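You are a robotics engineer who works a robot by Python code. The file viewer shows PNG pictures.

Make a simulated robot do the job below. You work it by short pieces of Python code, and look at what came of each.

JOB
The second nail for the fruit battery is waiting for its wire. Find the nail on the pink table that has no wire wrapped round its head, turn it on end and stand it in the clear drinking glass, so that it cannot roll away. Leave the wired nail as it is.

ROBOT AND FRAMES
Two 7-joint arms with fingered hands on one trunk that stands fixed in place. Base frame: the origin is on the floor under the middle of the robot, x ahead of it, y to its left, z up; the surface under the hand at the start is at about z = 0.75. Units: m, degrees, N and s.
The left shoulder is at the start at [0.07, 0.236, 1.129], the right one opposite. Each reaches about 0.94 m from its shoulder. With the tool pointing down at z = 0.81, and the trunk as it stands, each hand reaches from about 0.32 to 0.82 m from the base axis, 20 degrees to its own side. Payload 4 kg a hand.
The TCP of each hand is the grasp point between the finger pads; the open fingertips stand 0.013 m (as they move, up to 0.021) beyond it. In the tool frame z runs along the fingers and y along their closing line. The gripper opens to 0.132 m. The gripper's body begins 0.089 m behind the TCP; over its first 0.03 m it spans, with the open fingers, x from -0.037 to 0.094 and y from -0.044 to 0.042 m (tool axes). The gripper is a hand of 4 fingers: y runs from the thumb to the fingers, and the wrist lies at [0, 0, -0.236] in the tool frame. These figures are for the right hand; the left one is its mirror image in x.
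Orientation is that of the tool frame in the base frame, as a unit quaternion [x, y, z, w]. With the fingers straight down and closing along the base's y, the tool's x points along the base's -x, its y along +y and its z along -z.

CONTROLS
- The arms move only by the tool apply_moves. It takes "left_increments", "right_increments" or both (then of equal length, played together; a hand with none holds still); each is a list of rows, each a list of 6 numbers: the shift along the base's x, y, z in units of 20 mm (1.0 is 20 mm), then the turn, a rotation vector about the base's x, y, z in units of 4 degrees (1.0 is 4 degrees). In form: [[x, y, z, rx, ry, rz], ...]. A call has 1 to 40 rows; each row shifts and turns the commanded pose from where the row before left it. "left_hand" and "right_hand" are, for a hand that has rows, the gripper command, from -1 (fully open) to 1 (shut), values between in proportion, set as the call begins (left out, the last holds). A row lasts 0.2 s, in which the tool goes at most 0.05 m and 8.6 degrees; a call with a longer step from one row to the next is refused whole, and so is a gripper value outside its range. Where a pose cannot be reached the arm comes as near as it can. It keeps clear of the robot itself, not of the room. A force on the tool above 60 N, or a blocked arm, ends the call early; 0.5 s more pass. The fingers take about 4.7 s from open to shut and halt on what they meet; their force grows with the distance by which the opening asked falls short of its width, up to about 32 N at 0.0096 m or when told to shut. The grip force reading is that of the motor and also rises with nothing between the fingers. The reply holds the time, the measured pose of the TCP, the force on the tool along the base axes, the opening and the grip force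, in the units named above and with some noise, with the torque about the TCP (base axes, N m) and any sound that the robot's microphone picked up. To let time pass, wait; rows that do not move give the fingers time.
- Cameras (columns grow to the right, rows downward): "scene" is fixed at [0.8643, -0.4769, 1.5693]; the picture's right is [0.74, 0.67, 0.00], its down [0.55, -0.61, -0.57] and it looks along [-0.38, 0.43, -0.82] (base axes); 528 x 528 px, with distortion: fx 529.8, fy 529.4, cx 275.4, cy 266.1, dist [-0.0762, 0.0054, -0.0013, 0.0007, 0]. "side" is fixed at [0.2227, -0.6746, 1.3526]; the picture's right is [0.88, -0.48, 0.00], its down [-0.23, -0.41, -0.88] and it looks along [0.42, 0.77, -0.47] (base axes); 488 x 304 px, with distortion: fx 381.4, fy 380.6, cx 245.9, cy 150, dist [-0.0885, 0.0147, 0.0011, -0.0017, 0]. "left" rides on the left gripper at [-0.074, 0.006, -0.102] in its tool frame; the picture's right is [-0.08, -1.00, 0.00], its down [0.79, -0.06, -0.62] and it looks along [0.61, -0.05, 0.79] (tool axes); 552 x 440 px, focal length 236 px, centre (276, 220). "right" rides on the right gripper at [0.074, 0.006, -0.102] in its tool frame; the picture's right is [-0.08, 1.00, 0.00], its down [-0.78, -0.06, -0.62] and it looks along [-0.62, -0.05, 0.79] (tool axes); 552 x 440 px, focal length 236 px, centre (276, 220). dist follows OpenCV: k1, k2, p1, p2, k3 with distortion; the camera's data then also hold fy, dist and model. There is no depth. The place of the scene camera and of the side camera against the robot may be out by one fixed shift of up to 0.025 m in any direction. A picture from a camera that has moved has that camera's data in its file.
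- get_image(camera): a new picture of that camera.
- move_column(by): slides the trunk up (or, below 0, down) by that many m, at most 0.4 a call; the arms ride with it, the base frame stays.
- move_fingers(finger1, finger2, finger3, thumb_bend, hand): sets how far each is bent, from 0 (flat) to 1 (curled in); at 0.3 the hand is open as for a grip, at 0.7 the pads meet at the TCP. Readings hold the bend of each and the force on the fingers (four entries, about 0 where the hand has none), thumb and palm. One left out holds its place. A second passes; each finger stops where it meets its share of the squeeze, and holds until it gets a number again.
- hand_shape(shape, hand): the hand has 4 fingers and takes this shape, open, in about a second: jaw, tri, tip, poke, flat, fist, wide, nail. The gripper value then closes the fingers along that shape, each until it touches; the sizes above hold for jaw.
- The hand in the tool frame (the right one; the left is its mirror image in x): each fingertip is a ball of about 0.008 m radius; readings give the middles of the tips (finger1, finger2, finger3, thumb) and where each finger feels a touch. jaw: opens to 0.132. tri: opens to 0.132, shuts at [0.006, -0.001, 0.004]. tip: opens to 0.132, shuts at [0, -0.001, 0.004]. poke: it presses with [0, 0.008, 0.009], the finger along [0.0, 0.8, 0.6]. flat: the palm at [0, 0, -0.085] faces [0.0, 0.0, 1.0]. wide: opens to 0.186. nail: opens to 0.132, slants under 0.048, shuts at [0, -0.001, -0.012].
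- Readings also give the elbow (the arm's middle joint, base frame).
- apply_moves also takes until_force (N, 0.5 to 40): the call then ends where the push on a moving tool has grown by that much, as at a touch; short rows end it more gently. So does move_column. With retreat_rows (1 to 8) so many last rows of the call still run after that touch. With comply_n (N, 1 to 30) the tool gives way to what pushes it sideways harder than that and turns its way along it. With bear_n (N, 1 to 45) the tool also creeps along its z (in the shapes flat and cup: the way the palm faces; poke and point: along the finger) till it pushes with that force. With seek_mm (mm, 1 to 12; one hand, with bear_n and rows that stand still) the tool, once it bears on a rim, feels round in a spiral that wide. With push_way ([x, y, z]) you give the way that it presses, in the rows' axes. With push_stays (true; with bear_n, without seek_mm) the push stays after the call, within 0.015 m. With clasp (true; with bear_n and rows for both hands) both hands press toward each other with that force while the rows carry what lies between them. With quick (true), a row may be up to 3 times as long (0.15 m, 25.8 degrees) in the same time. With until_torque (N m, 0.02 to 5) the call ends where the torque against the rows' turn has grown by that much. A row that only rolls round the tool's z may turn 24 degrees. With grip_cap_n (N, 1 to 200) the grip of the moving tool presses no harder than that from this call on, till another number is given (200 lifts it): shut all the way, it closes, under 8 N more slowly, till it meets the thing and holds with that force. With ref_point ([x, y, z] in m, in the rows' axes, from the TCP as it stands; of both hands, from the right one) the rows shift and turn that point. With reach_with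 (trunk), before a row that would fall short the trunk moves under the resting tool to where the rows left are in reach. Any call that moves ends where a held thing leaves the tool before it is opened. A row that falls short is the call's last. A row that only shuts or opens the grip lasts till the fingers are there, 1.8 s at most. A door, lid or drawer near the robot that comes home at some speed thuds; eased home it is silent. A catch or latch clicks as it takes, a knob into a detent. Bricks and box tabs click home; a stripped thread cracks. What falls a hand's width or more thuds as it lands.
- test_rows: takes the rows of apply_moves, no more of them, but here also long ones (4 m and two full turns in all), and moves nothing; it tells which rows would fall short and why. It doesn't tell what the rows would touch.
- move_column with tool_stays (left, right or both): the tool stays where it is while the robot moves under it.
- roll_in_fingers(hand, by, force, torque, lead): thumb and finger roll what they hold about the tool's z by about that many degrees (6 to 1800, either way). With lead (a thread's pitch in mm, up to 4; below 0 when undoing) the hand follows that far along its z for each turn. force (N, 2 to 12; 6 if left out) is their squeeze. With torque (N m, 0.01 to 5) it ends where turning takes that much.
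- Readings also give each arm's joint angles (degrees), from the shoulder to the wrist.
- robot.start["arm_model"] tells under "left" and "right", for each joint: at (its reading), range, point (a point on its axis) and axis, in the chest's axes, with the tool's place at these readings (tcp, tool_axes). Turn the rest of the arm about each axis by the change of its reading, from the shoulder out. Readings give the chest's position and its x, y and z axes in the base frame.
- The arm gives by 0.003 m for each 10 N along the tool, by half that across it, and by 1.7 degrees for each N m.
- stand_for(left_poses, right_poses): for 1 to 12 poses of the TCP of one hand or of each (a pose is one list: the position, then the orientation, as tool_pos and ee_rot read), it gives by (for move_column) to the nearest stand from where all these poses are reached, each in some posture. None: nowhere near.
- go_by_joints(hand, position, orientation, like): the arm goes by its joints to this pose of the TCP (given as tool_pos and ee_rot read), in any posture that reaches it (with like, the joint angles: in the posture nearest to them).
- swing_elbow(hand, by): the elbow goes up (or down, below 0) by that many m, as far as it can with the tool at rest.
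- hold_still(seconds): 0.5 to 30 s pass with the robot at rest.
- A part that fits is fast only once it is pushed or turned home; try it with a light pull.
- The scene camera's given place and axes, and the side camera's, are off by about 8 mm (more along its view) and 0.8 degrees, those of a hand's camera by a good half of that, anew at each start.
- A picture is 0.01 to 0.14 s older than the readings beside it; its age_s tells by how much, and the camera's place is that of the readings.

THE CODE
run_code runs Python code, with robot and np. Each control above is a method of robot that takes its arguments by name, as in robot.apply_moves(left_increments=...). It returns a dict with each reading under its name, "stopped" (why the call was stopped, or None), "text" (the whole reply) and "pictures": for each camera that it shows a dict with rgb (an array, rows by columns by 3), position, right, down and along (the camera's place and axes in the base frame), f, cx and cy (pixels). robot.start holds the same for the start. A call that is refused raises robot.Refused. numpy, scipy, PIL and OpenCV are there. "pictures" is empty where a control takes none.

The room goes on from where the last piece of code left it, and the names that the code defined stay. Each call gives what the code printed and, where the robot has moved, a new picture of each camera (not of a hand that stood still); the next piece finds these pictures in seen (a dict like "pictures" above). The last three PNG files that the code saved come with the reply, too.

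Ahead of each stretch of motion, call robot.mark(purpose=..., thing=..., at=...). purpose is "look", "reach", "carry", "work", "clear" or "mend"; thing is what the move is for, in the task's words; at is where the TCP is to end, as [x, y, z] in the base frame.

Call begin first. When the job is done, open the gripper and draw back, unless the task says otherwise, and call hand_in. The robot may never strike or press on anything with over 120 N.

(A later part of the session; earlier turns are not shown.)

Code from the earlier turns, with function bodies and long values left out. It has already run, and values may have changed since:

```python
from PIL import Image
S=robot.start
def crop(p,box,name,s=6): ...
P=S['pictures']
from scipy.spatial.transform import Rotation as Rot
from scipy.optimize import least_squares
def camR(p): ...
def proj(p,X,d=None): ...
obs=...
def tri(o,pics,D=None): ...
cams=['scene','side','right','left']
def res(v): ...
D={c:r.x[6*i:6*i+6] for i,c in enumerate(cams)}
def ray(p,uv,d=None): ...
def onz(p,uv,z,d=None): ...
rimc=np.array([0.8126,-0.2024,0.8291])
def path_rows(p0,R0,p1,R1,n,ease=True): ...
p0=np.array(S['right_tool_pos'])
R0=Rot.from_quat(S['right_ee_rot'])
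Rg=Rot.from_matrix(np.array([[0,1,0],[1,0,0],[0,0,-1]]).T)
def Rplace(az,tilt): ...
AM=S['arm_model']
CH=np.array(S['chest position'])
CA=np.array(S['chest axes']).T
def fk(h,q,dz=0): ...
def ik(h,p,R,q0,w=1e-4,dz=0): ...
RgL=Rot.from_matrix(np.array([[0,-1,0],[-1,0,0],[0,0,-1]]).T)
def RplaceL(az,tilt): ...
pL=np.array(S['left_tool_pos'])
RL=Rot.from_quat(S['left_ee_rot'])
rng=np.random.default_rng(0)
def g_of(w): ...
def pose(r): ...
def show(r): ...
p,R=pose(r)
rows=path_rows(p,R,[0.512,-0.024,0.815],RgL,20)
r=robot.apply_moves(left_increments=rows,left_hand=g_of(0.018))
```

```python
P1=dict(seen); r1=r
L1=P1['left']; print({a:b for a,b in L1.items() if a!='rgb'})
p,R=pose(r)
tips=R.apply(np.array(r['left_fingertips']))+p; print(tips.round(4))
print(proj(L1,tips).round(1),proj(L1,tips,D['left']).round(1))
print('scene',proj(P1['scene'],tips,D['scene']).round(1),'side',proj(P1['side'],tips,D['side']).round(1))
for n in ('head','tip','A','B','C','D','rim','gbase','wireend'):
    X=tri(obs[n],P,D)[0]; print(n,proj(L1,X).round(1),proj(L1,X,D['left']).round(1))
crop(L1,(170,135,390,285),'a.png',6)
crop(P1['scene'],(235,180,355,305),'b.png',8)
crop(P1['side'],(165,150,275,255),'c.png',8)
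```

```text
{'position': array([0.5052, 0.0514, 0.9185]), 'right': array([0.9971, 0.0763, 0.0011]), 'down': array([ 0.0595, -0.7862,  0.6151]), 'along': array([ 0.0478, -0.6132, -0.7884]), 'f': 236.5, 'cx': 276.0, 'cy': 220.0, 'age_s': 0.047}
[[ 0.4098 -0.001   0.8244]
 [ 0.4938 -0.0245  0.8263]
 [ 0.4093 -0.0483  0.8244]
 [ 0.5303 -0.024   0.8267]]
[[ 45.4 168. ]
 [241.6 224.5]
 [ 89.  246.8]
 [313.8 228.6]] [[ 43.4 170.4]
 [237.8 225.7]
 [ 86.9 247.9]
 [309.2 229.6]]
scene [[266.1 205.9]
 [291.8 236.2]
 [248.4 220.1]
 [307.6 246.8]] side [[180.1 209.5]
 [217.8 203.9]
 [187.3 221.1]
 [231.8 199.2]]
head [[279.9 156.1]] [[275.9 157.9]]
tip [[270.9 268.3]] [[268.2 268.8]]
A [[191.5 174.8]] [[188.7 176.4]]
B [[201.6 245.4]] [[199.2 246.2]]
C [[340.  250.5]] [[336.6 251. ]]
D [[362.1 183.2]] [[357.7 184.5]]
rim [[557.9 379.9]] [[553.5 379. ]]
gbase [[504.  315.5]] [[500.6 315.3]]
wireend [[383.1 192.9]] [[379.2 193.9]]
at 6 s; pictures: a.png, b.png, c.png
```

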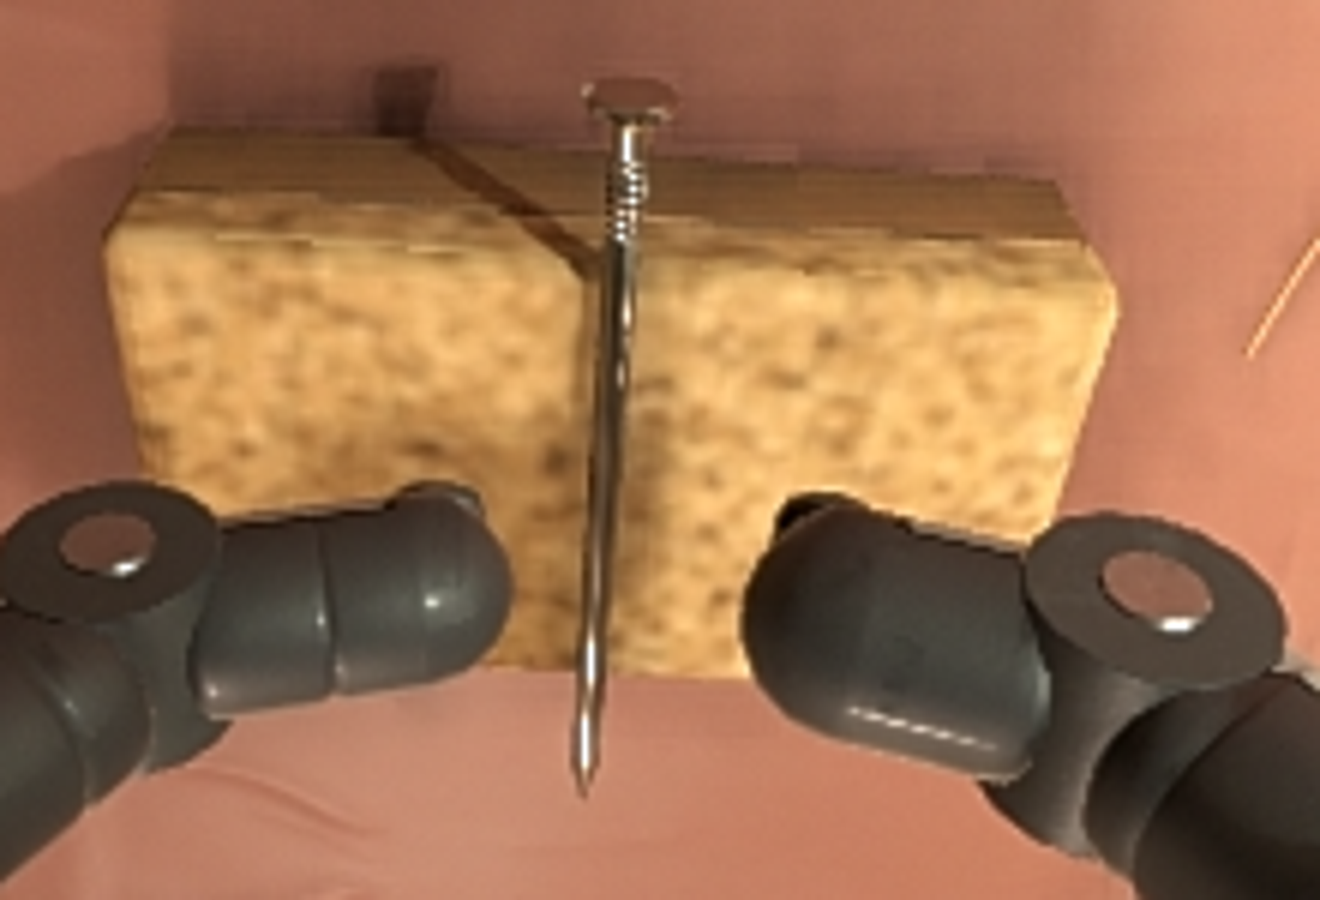

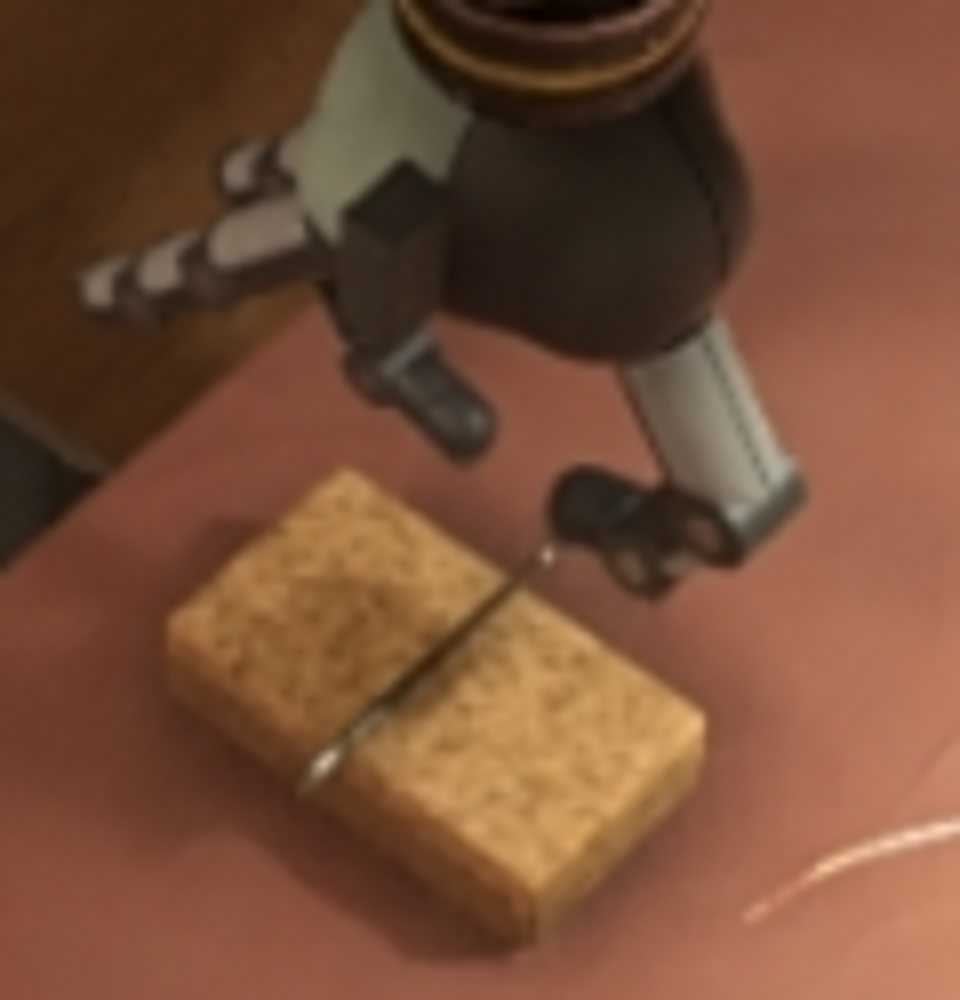

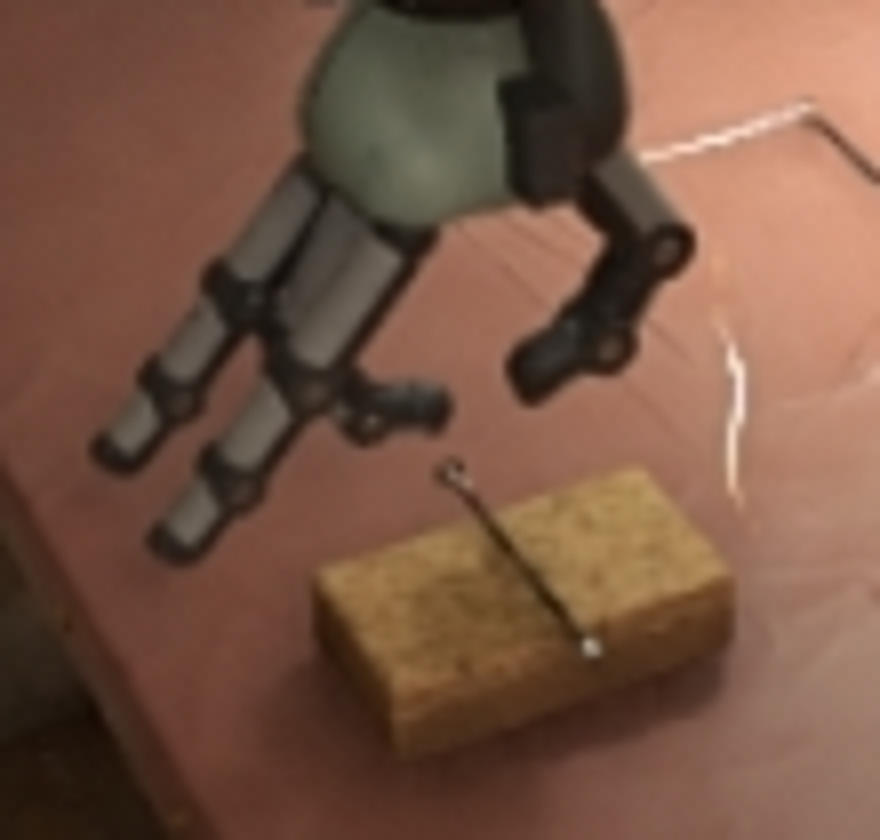

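```python
views={'scene':('scene',P['scene']),'side':('side',P['side']),'right':('right',P['right']),'left':('left',P['left']),'L1':('left',L1)}
z6=lambda u,v:(170+u/6,135+v/6)
obs['head']['L1']=z6(631,101); obs['tip']['L1']=z6(583,800); obs['wireend']['L1']=z6(1249,357)
obs['gbase']['L1']=(501,315.5)
known=[('L1',tips[1],z6(425,590)),('L1',tips[3],z6(850,620)),
('scene',tips[1],(293.1,233.1)),('scene',tips[3],(308.5,243.4)),('scene',tips[2],(248.1,216.3)),
('side',tips[1],(218.8,201)),('side',tips[3],(231.5,196.5)),('side',tips[0],(179.6,205.9)),('side',tips[2],(187.1,217.1))]
def BA():
    names=list(obs)
    def res(v):
        D={c:v[6*i:6*i+6] for i,c in enumerate(cams)}
        X=v[24:].reshape(-1,3); out=[]
        for i,n in enumerate(names):
            for k,uv in obs[n].items():
                c,pp=views[k]; out.append((proj(pp,X[i],D[c])[0]-uv)/(1.2 if n in 'ABCD' else 0.7))
        for k,X0,uv in known:
            c,pp=views[k]; out.append((proj(pp,X0,D[c])[0]-uv)/(1.5 if c=='left' else 0.8))
        for c in cams:
            sp,sr=(0.012,np.radians(0.5)) if c in('scene','side') else (0.003,np.radians(0.3))
            out.append(D[c][:3]/sp); out.append(D[c][3:]/sr)
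        return np.concatenate(out)
    PV={k:v[1] for k,v in views.items()}
    v0=np.concatenate([np.zeros(24)]+[tri(obs[n],PV)[0] for n in names])
    s=least_squares(res,v0,loss='soft_l1')
    D={c:s.x[6*i:6*i+6] for i,c in enumerate(cams)}
    for c in cams: print(c,D[c][:3].round(4),np.degrees(D[c][3:]).round(2))
    DV={k:D[v[0]] for k,v in views.items()}; W={}
    for n,o in obs.items():
        X,rr=tri(o,PV,DV); W[n]=X; print(n,X.round(4),rr.round(1))
    print([ (proj(views[k][1],X0,DV[k])[0]-uv).round(1).tolist() for k,X0,uv in known])
    return D,W
D,W=BA()
zc=np.mean([W[k][2] for k in 'ABCD'])
for uv in [(620,275),(620,255),(620,215),(600,672)]: print(uv,onz(L1,z6(*uv),zc,D['left']).round(4))
print('bottom edge',onz(L1,z6(620,152),0.75,D['left']).round(4))
for uv in [(601,300),(636,300),(585,100),(678,103)]: print(uv,onz(L1,z6(*uv),W['head'][2],D['left']).round(4))
```

```text
scene [-0.004   0.0062  0.0016] [-0.11 -0.01 -0.15]
side [-0.0056  0.0136 -0.0198] [-0.23 -0.22 -0.28]
right [ 0.0008 -0.004   0.0011] [ 0.12  0.02 -0.25]
left [ 0.0013 -0.0041  0.0026] [0.08 0.06 0.22]
head [ 5.105e-01 -6.000e-04  7.801e-01] [ 0.5 -0.1 -0.5 -0.1 -1.7 -0.  -0.6 -0.   0.1  0.6]
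tip [ 0.5113 -0.1013  0.7815] [-1.1 -0.2  0.6 -0.1  0.2  0.2  0.4  0.1  0.5 -0.2]
A [ 0.4568 -0.021   0.7763] [ 0.2 -0.1 -0.4  0.2  0.1 -0.1 -1.  -0.3]
B [ 0.4559 -0.0828  0.776 ] [-0.6  0.2  0.8  0.7 -0.1  0.3  0.2  0.8]
C [ 0.5658 -0.08    0.777 ] [ 0.4 -0.6 -1.1  0.1 -0.2  0.  -0.5 -0.3]
D [ 0.5654 -0.0192  0.7764] [ 0.4  0.  -0.1 -0.4  0.6 -0.5 -1.2 -0.1]
orange [ 0.6578 -0.16    0.7714] [-0.1  0.1  0.1  0.  -0.   0. ]
orange2 [ 0.9871 -0.1599  0.7748] [-0.1 -0.   0.3  0.1  0.2  0.2]
rim [ 0.813  -0.2045  0.8234] [-0.1  0.   0.2 -0.   0.1  0. ]
gbase [ 0.8128 -0.2054  0.7524] [ 0.2  0.1 -0.2 -0.2 -0.1 -0.4 -0.2  0.1]
wireend [ 0.5967 -0.0412  0.7508] [-0.1 -0.4  0.5  0.1  0.4  0.2  0.  -0.3]
[[-2.8, 0.2], [0.2, -1.0], [-0.6, 0.0], [-0.0, 0.3], [0.9, 0.7], [-1.0, -0.4], [0.3, -0.4], [0.6, 0.2], [0.2, 0.4]]
(620, 275) [ 0.5107 -0.0213  0.7764]
(620, 255) [ 0.5106 -0.0189  0.7764]
(620, 215) [ 0.5102 -0.0142  0.7764]
(600, 672) [ 0.512  -0.0813  0.7764]
bottom edge [ 0.5104 -0.0187  0.75  ]
(601, 300) [ 0.5088 -0.0224  0.7801]
(636, 300) [ 0.5125 -0.0222  0.7801]
(585, 100) [ 5.059e-01 -4.000e-04  7.801e-01]
(678, 103) [ 5.150e-01 -1.000e-04  7.801e-01]
at 6 s; pictures: none, as the robot has not moved
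```

```python
robot.mark(purpose='reach',thing='nail with no wire',at=[0.5104,-0.0275,0.775])
p,R=pose(r)
rows=path_rows(p,RgL,[0.5104,-0.0275,0.782],RgL,7)
r=robot.apply_moves(left_increments=rows,left_hand=g_of(0.014),until_force=3); show(r)
La=r['pictures']['left']
crop(La,(200,165,350,285),'a.png',8)
```

```text
time_s: 8.0
left_tool_pos: [0.5117, -0.026, 0.7835]
left_ee_rot: [-0.707, 0.707, 0.0, 0.001]
left_wrist_force: [0.1, -0.3, -0.1]
left_torque: [0.0, 0.0, -0.01]
left_width: 0.0147
left_grasp_force: 0.1
left_shape: nail
left_bend: [0.01, 0.71, 0.05, 0.55]
left_finger forces: [0.0, 0.0, 0.0, 0.1, 0.1, 0.0]
left_fingertips: [[-0.0227, 0.103, -0.0124], [0.0, 0.0147, -0.0115], [0.0235, 0.0979, -0.0079], [0.0005, -0.0167, -0.013]]
left_joint angles: [104.0, 2.8, -115.3, 88.8, -65.7, 14.3, -4.0]
left_elbow: [0.4098, 0.2242, 1.2038]
left joints allow a turn about the tool's z of: [190.0, -180.0]
trunk travel left (down, up): [-0.608, 0.332]
chest position: [0.0042, -0.0016, 1.1298]
chest axes: [[1.0, 0.0, -0.0036], [0.0, 1.0, 0.0011], [0.0036, -0.0011, 1.0]]
Traceback (most recent call last):
  File "code9", line 6, in <module>
    La=r['pictures']['left']
       ~~~~~~~~~~~~~^^^^^^^^
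KeyError: 'left'
at 8 s; pictures: scene, left, side
```

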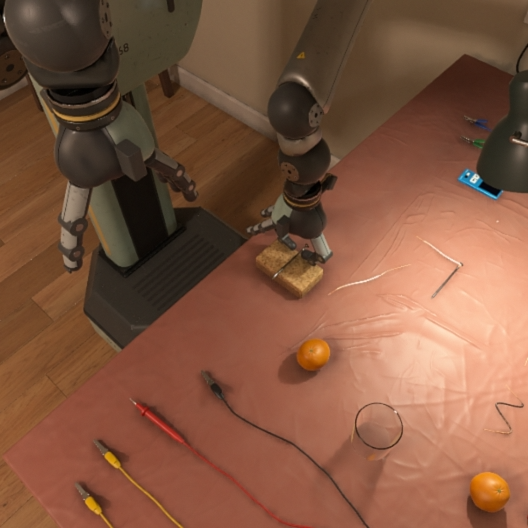

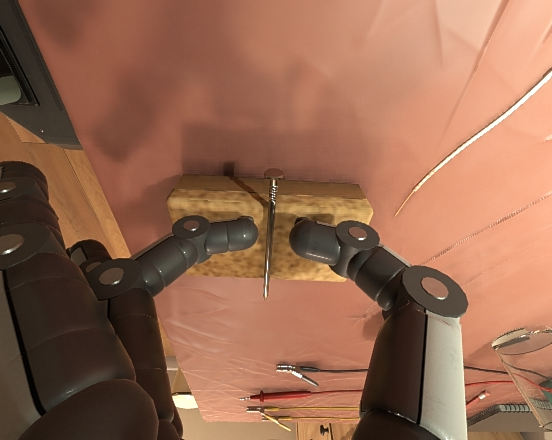

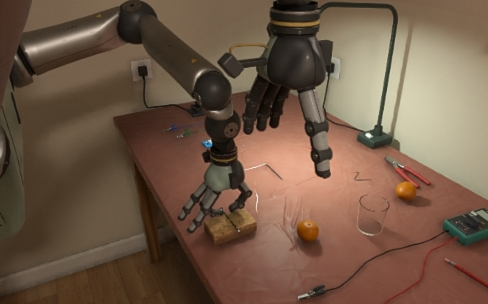

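```python
L2=seen['left']; print(L2['position'])
crop(L2,(200,160,350,310),'a.png',7)
p,R=pose(r)
for n in ('head','tip','wireend'): print(n,proj(L2,W[n],D['left']).round(1))
t2=R.apply(np.array(r['left_fingertips']))+p
print(proj(L2,t2,D['left']).round(1))
```

```text
[0.5061 0.0483 0.8845]
head [[274.3 174.4]]
tip [[265.8 301.8]]
wireend [[395.9 216.6]]
[[ 19.2 182. ]
 [242.4 235. ]
 [ 87.5 254.9]
 [307.6 241.4]]
at 8 s; pictures: a.png
```

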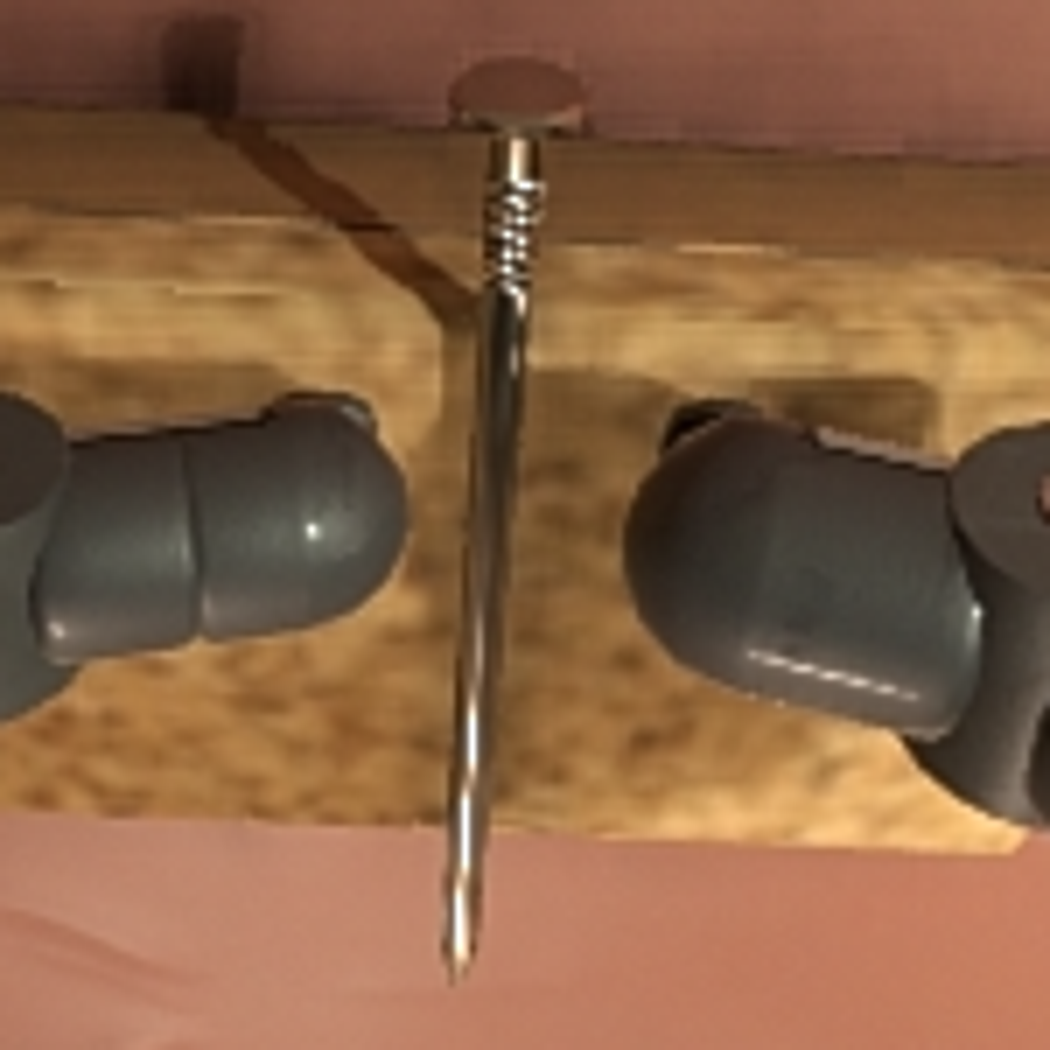

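```python
r=robot.apply_moves(left_increments=[[-0.03,-0.015,-0.05,0,0,0],[-0.03,-0.015,-0.05,0,0,0]]+[[0]*6]*3,bear_n=3); show(r)
```

```text
time_s: 9.4
left_tool_pos: [0.5099, -0.0263, 0.7764]
left_ee_rot: [-0.707, 0.707, 0.0, 0.001]
left_wrist_force: [1.0, -1.1, 1.7]
left_mean force: [0.59, -0.26, 1.24]
left_torque: [0.01, 0.03, -0.01]
left_width: 0.0148
left_grasp_force: 0.1
left_shape: nail
left_bend: [0.01, 0.71, 0.02, 0.55]
left_finger forces: [0.0, 1.0, 0.1, 0.0, 1.6, 0.0]
left_fingertips: [[-0.0227, 0.103, -0.0124], [0.0, 0.0147, -0.0115], [0.0231, 0.1021, -0.0113], [0.0005, -0.0167, -0.013]]
left_touch: [-, [-0.0002, 0.0151, -0.0024], -, [-0.0002, -0.017, -0.0029]]
left_joint angles: [103.3, 2.7, -115.6, 88.8, -65.3, 13.6, -4.0]
left_elbow: [0.4119, 0.2257, 1.1984]
left joints allow a turn about the tool's z of: [190.0, -180.0]
trunk travel left (down, up): [-0.608, 0.332]
chest position: [0.0038, -0.0017, 1.1299]
chest axes: [[1.0, 0.0, -0.0033], [0.0, 1.0, 0.0012], [0.0033, -0.0012, 1.0]]
at 9 s; pictures: scene, left, side
```

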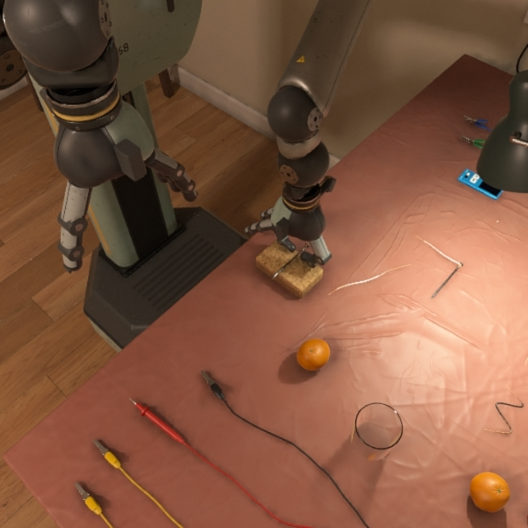

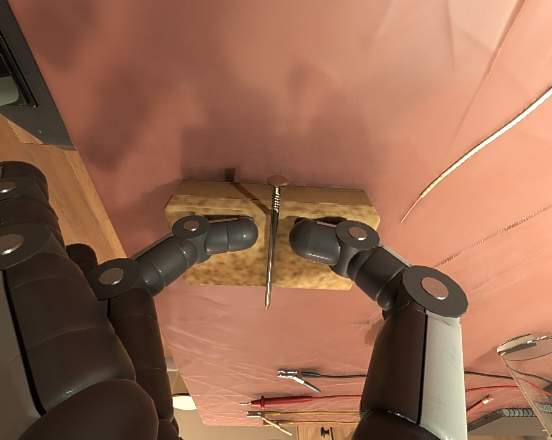

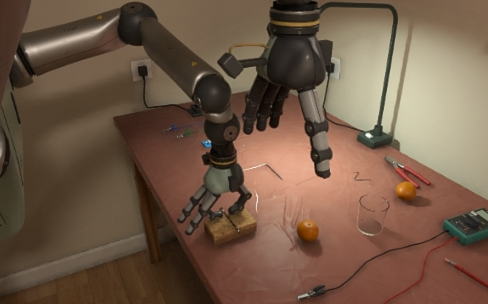

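```python
L3=seen['left']; r3=r
r=robot.apply_moves(left_increments=[[0]*6]*4,left_hand=1,grip_cap_n=5,bear_n=3); show(r)
im=robot.get_image(camera='left'); print(im.keys())
L4=im['pictures']['left']
crop(L4,(200,160,350,320),'a.png',6)
```

```text
time_s: 11.8
left_tool_pos: [0.51, -0.0268, 0.776]
left_ee_rot: [-0.707, 0.707, 0.0, 0.001]
left_wrist_force: [-0.3, 1.4, 4.3]
left_mean force: [-0.44, 0.33, 2.47]
left_torque: [0.01, -0.02, 0.03]
left_width: 0.0
left_grasp_force: 4.8
left_shape: nail
left_bend: [0.21, 0.76, 0.21, 0.89]
left_finger forces: [0.0, 6.8, 0.1, 0.0, 6.4, 0.0]
left_fingertips: [[-0.0232, 0.0843, 0.0009], [-0.0002, 0.0051, -0.0117], [0.0237, 0.084, 0.0012], [0.0003, -0.0095, -0.0132]]
left_touch: [-, [0.0002, 0.0025, -0.0049], -, [-0.0012, -0.0049, -0.0052]]
left_joint angles: [103.3, 2.6, -115.6, 88.6, -65.4, 13.6, -4.0]
left_elbow: [0.4129, 0.2208, 1.1963]
left joints allow a turn about the tool's z of: [190.0, -180.0]
trunk travel left (down, up): [-0.608, 0.332]
chest position: [0.0036, -0.0015, 1.1299]
chest axes: [[1.0, 0.0, -0.0031], [0.0, 1.0, 0.0011], [0.0031, -0.0011, 1.0]]
dict_keys(['stopped', 'text', 'taken', 'pictures'])
at 12 s; pictures: scene, left, side, a.png
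```

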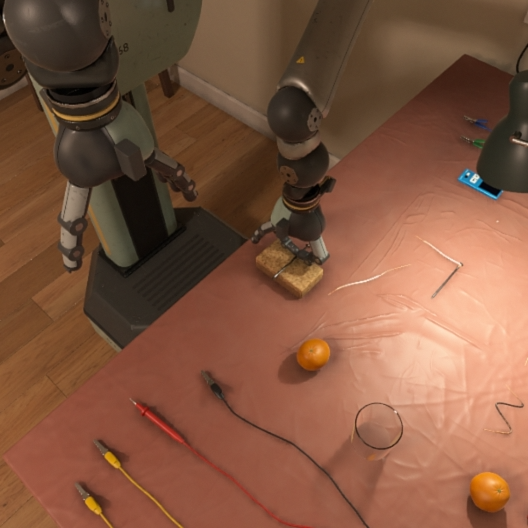

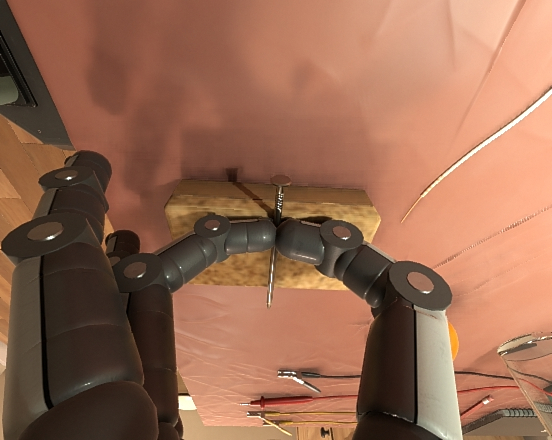

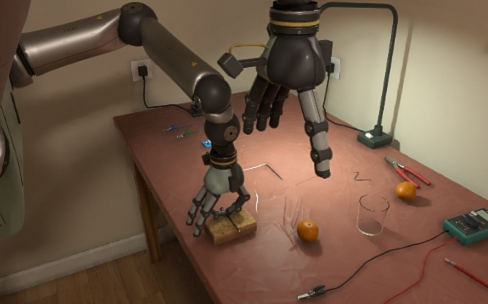

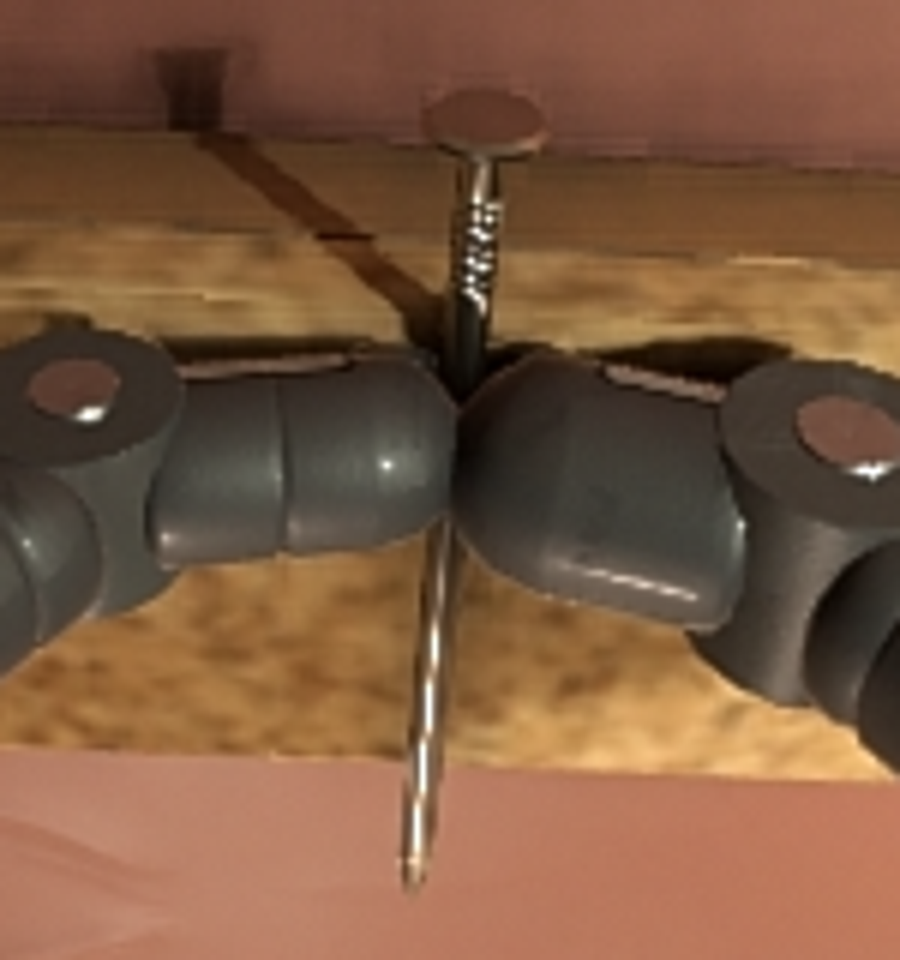

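```python
robot.mark(purpose='carry',thing='nail with no wire',at=[0.510,-0.027,0.804])
r=robot.apply_moves(left_increments=[[0,0,0.2,0,0,0]]+[[0,0,0.4,0,0,0]]*3); show(r)
L5=robot.get_image(camera='left')['pictures']['left']
crop(L5,(200,160,350,320),'a.png',6)
crop(robot.get_image(camera='side')['pictures']['side'],(175,160,285,255),'b.png',8)
```

```text
time_s: 13.1
left_tool_pos: [0.5099, -0.029, 0.803]
left_ee_rot: [-0.706, 0.708, 0.0, 0.001]
left_wrist_force: [0.1, -0.6, -0.8]
left_torque: [0.01, 0.0, -0.01]
left_width: 0.0
left_grasp_force: 5.4
left_shape: nail
left_bend: [0.22, 0.75, 0.22, 0.89]
left_finger forces: [0.1, 4.0, 0.0, 0.0, 4.2, 0.0]
left_fingertips: [[-0.0225, 0.0833, 0.0018], [-0.0002, 0.0051, -0.0117], [0.0228, 0.0826, 0.0018], [0.0003, -0.0095, -0.0132]]
left_touch: [-, [-0.0002, -0.0002, -0.0062], -, [-0.0001, -0.0033, -0.0059]]
left_joint angles: [105.8, 3.1, -113.7, 89.4, -67.3, 15.8, -3.9]
left_elbow: [0.4059, 0.2234, 1.2151]
left joints allow a turn about the tool's z of: [190.0, -180.0]
trunk travel left (down, up): [-0.609, 0.331]
chest position: [0.004, -0.0017, 1.1298]
chest axes: [[1.0, 0.0, -0.0035], [0.0, 1.0, 0.0012], [0.0035, -0.0012, 1.0]]
at 13 s; pictures: scene, left, side, a.png, b.png
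```

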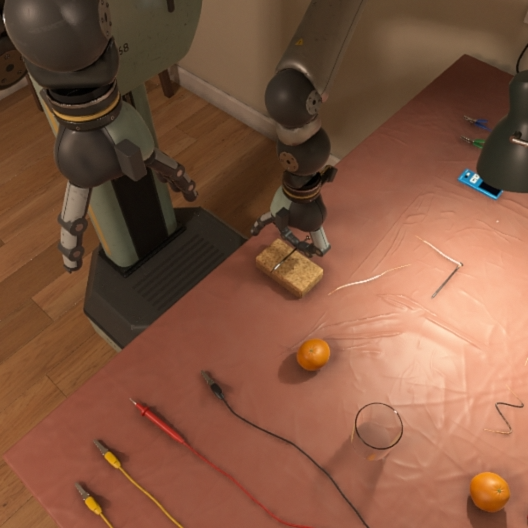

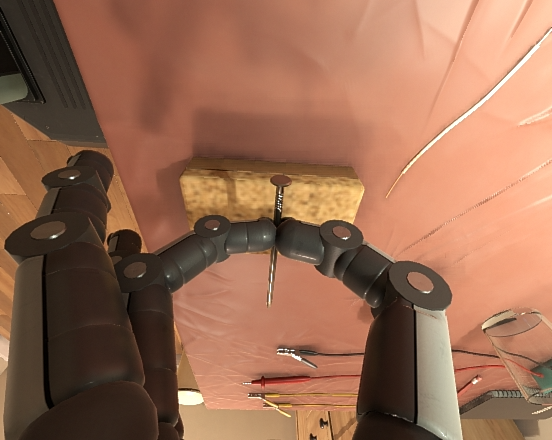

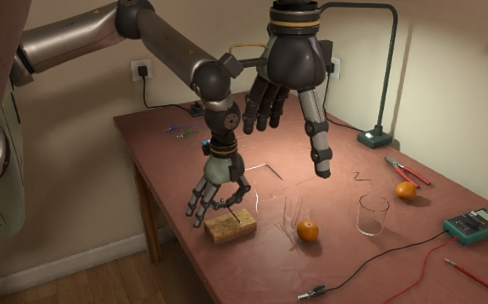

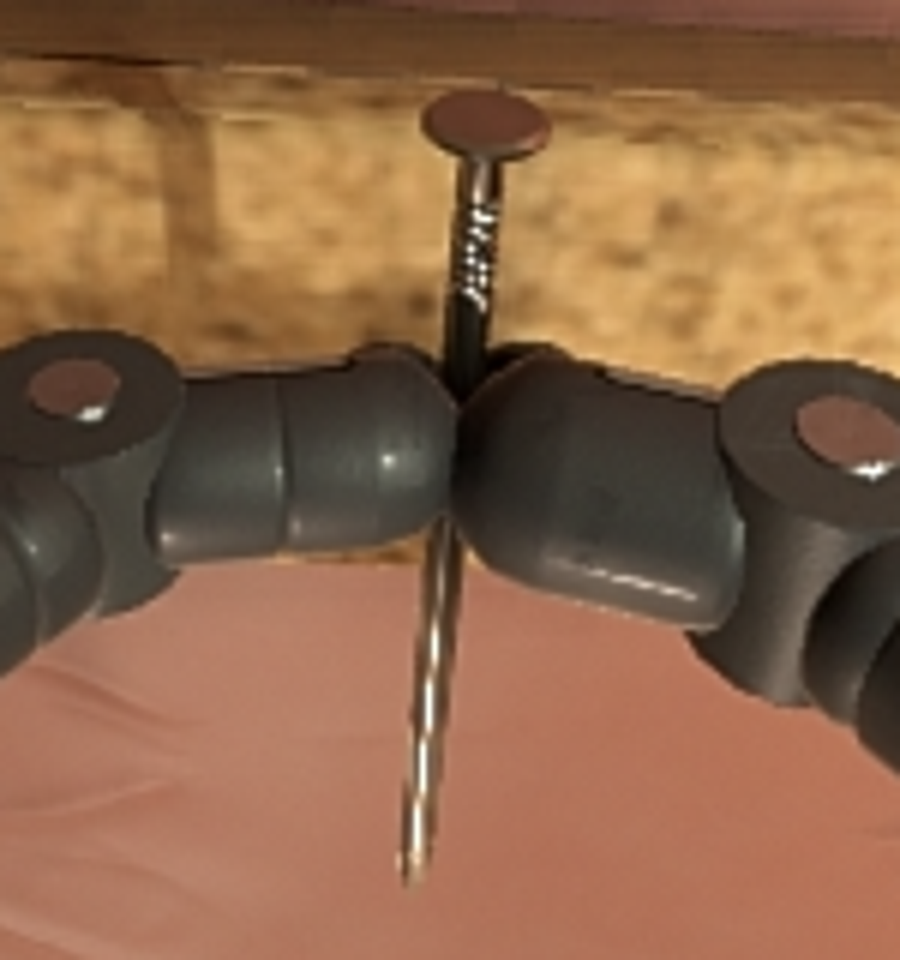

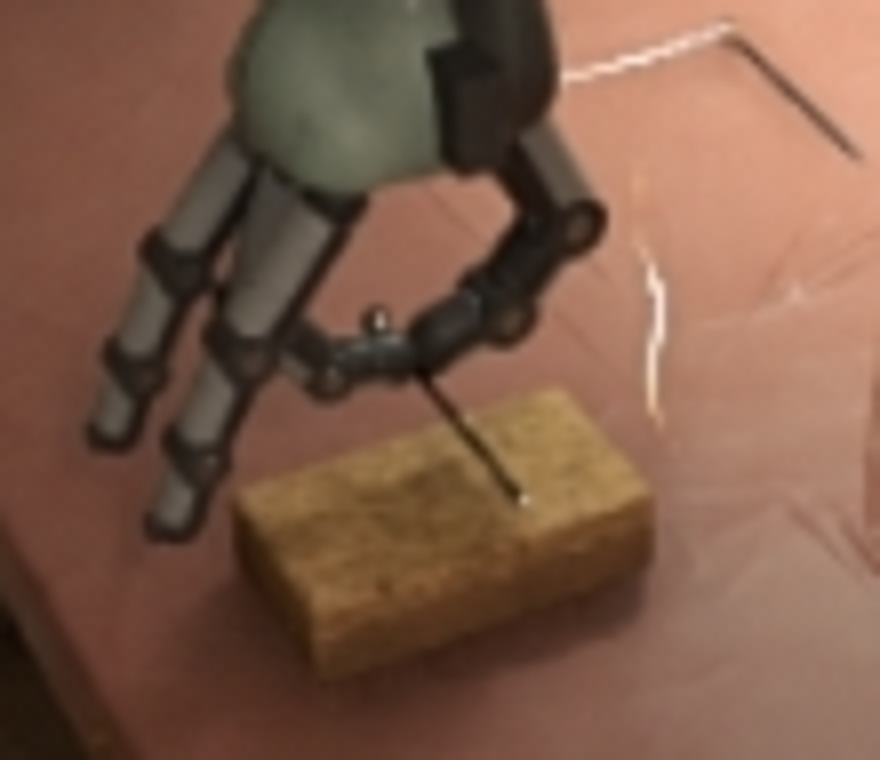

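```python
p,R=pose(r)
tipT=np.array([0.0745,-0.002,-0.005]); headT=np.array([-0.026,-0.002,-0.005])
AZ,TILT=-30,18
Rp=RplaceL(AZ,TILT)
G=np.array([0.813,-0.205]); u=np.array([np.cos(np.radians(AZ)),np.sin(np.radians(AZ)),0])
ph=np.array([G[0],G[1],0.852])-Rp.apply(tipT)
w0=p-0.236*RgL.apply([0,0,1]); w1=ph-0.236*Rp.apply([0,0,1])
n=28; ss=lambda s:np.clip(s,0,1)**2*(3-2*np.clip(s,0,1))
poses=[]
for t in np.linspace(0,1,n+1):
    Rt=Rot.from_euler('z',(AZ-90)*ss(t/0.9),degrees=True)*Rot.from_euler('x',(90-TILT)*ss((t-0.12)/0.88),degrees=True)*RgL
    w=w0+(w1-w0)*ss(t); q=w+0.236*Rt.apply([0,0,1])
    q[2]=p[2]+(ph[2]-p[2])*(0.5*ss(t/0.35)+0.5*ss((t-0.15)/0.65))
    poses.append((q,Rt))
def rows_of(poses): return [list(np.r_[(b[0]-a[0])/0.02,(b[1]*a[1].inv()).as_rotvec(degrees=True)/4]) for a,b in zip(poses[:-1],poses[1:])]
rows=rows_of(poses)
print(max(np.linalg.norm(x[:3])*20 for x in rows),max(np.linalg.norm(x[3:])*4 for x in rows))
q=np.array(r['left_joint angles'],float)
for i,(a,Rt) in enumerate(poses):
    q,e=ik('left',a,Rt,q,w=1e-4)
    if i%2==0:
        w=a-0.236*Rt.apply([0,0,1])
        print(i,a.round(3),'tip',(a+Rt.apply(tipT)).round(3),'dR',np.linalg.norm(w-[0.506,-0.231,1.103]).round(3),'dLamp',min(np.linalg.norm(w-[0.775,0.05,1.14]),np.linalg.norm(a+Rt.apply([-0.09,0,-0.11])-[0.775,0.05,1.14])).round(3),q.round(0))
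print(robot.test_rows(left_increments=rows+[[0,0,-1.1,0,0,0]]*4)['text'])
```

```text
30.192857127121812 8.272353673925547
0 [ 0.51  -0.029  0.803] tip [ 0.512 -0.104  0.808] dR 0.212 dLamp 0.294 [ 106.    3. -114.   88.  -67.   16.   -4.]
2 [ 0.512 -0.03   0.809] tip [ 0.511 -0.105  0.814] dR 0.209 dLamp 0.291 [ 106.    2. -114.   88.  -67.   17.   -7.]
4 [ 0.517 -0.033  0.825] tip [ 0.509 -0.107  0.829] dR 0.203 dLamp 0.282 [ 108.    2. -114.   87.  -67.   20.  -13.]
6 [ 0.528 -0.029  0.844] tip [ 0.508 -0.101  0.846] dR 0.195 dLamp 0.271 [ 112.   -1. -116.   84.  -68.   23.  -23.]
8 [ 0.55  -0.02   0.864] tip [ 0.516 -0.086  0.86 ] dR 0.189 dLamp 0.245 [ 115.   -4. -120.   81.  -69.   26.  -36.]
10 [ 0.584 -0.012  0.876] tip [ 0.536 -0.068  0.865] dR 0.185 dLamp 0.203 [ 118.   -8. -125.   77.  -67.   26.  -50.]
12 [ 0.63  -0.013  0.885] tip [ 0.572 -0.055  0.864] dR 0.181 dLamp 0.165 [ 120.  -12. -131.   73.  -63.   23.  -63.]
14 [ 0.683 -0.028  0.895] tip [ 0.62  -0.053  0.864] dR 0.179 dLamp 0.143 [ 120.  -15. -136.   69.  -56.   17.  -75.]
16 [ 0.734 -0.059  0.905] tip [ 0.672 -0.068  0.863] dR 0.178 dLamp 0.148 [ 119.  -17. -140.   66.  -47.   10.  -84.]
18 [ 0.774 -0.101  0.913] tip [ 0.718 -0.097  0.862] dR 0.18 dLamp 0.173 [ 117.  -19. -144.   63.  -36.    2.  -92.]
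20 [ 0.8   -0.145  0.918] tip [ 0.754 -0.133  0.861] dR 0.186 dLamp 0.203 [ 113.  -20. -147.   59.  -24.   -4. -100.]
22 [ 0.816 -0.182  0.921] tip [ 0.779 -0.167  0.858] dR 0.194 dLamp 0.228 [ 108.  -19. -147.   54.  -16.   -9. -108.]
24 [ 0.826 -0.207  0.921] tip [ 0.795 -0.192  0.855] dR 0.205 dLamp 0.241 [ 103.  -19. -147.   48.   -9.  -13. -115.]
26 [ 0.835 -0.215  0.921] tip [ 0.808 -0.202  0.853] dR 0.213 dLamp 0.247 [  99.  -20. -147.   44.   -6.  -15. -118.]
28 [ 0.838 -0.217  0.921] tip [ 0.813 -0.205  0.852] dR 0.216 dLamp 0.249 [  98.  -20. -147.   42.   -5.  -15. -119.]
every row is in reach
left fingertips at the last pose, as now bent (base frame): [[0.887, -0.147, 0.855], [0.832, -0.204, 0.837], [0.875, -0.14, 0.811], [0.822, -0.217, 0.837]]
at 13 s; pictures: scene, side
```

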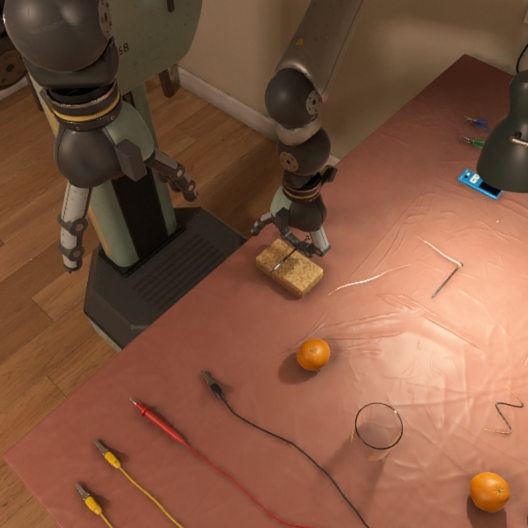

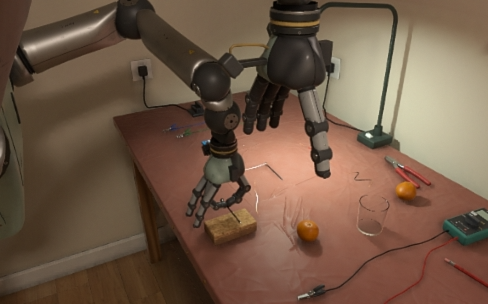

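```python
robot.mark(purpose='carry',thing='nail with no wire',at=[float(x) for x in ph])
r=robot.apply_moves(left_increments=rows); show(r)
```

```text
time_s: 19.0
left_tool_pos: [0.8387, -0.2139, 0.9216]
left_ee_rot: [0.21, 0.783, -0.152, 0.566]
left_wrist_force: [0.0, -0.2, -1.0]
left_torque: [-0.01, -0.05, 0.01]
left_width: 0.0
left_grasp_force: 4.7
left_shape: nail
left_bend: [0.22, 0.75, 0.22, 0.89]
left_finger forces: [0.0, 4.1, 0.0, 0.0, 3.9, 0.0]
left_fingertips: [[-0.0225, 0.0833, 0.0018], [-0.0002, 0.0051, -0.0117], [0.0228, 0.0826, 0.0018], [0.0001, -0.0084, -0.0128]]
left_touch: [-, [0.0001, 0.0003, -0.0056], -, [-0.0002, -0.0036, -0.0068]]
left_joint angles: [92.6, -11.6, -123.8, 46.0, -7.1, -19.2, -144.3]
left_elbow: [0.4069, 0.1391, 1.1298]
left joints allow a turn about the tool's z of: [50.0, -200.0]
trunk travel left (down, up): [-0.609, 0.331]
chest position: [0.0042, -0.0012, 1.1301]
chest axes: [[1.0, 0.0, -0.0039], [0.0, 1.0, 0.0014], [0.0039, -0.0014, 1.0]]
at 19 s; pictures: scene, left, side
```

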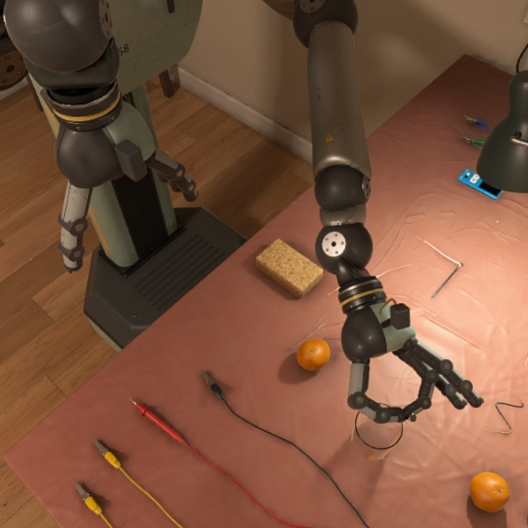

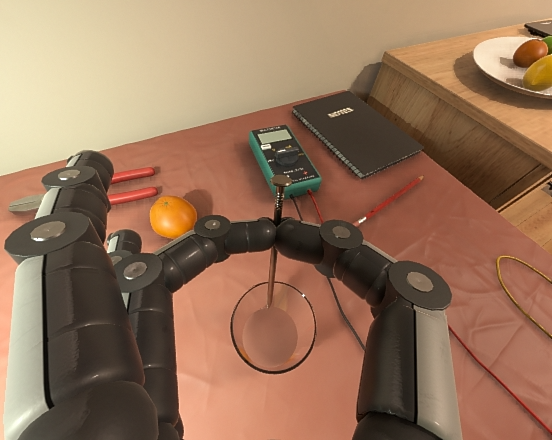

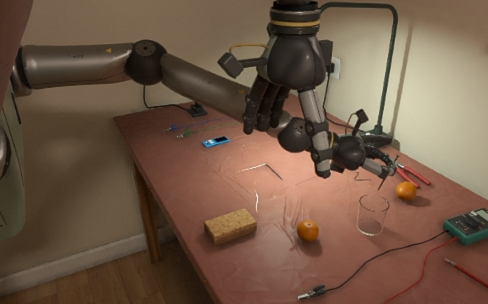

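```python
P6=dict(seen); L6=P6['left']; r6=r
p,R=pose(r)
t6=R.apply(np.array(r['left_fingertips']))+p
print('tip',p+R.apply(tipT),proj(L6,p+R.apply(tipT),D['left']),proj(P6['side'],p+R.apply(tipT),D['side']))
print('scene tips',proj(P6['scene'],t6,D['scene']).round(1),'side',proj(P6['side'],t6,D['side']).round(1))
from PIL import ImageDraw
def over(pp,d,box,name,s,pts):
    im=Image.fromarray(np.asarray(pp['rgb']).astype(np.uint8)).crop(box); im=im.resize((im.width*s,im.height*s),Image.BICUBIC); dr=ImageDraw.Draw(im)
    for x,y in (proj(pp,pts,d)-box[:2])*s: dr.ellipse([x-2,y-2,x+2,y+2],fill=(0,255,0))
    im.save(name)
th=np.linspace(0,2*np.pi,16,endpoint=False); circ=np.c_[np.cos(th),np.sin(th),0*th]
pts=np.r_[W['rim']+0.034*circ,W['gbase']+0.029*circ,t6,[p+R.apply(tipT),p+R.apply(headT)]]
over(L6,D['left'],(215,265,335,385),'a.png',8,pts)
over(P6['side'],D['side'],(335,140,425,245),'b.png',9,pts)
over(P6['scene'],D['scene'],(335,350,495,475),'c.png',7,pts)
```

```text
tip [ 0.81335761 -0.20158042  0.85242456] [[269.4460243  305.54894597]] [[375.69541257 192.26899482]]
scene tips [[471.5 399.6]
 [404.8 409.3]
 [455.6 401.9]
 [394.6 411.7]] side [[387.5 141.2]
 [387.7 163.6]
 [378.8 156.9]
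 [389.  166.6]]
at 19 s; pictures: a.png, b.png, c.png
```

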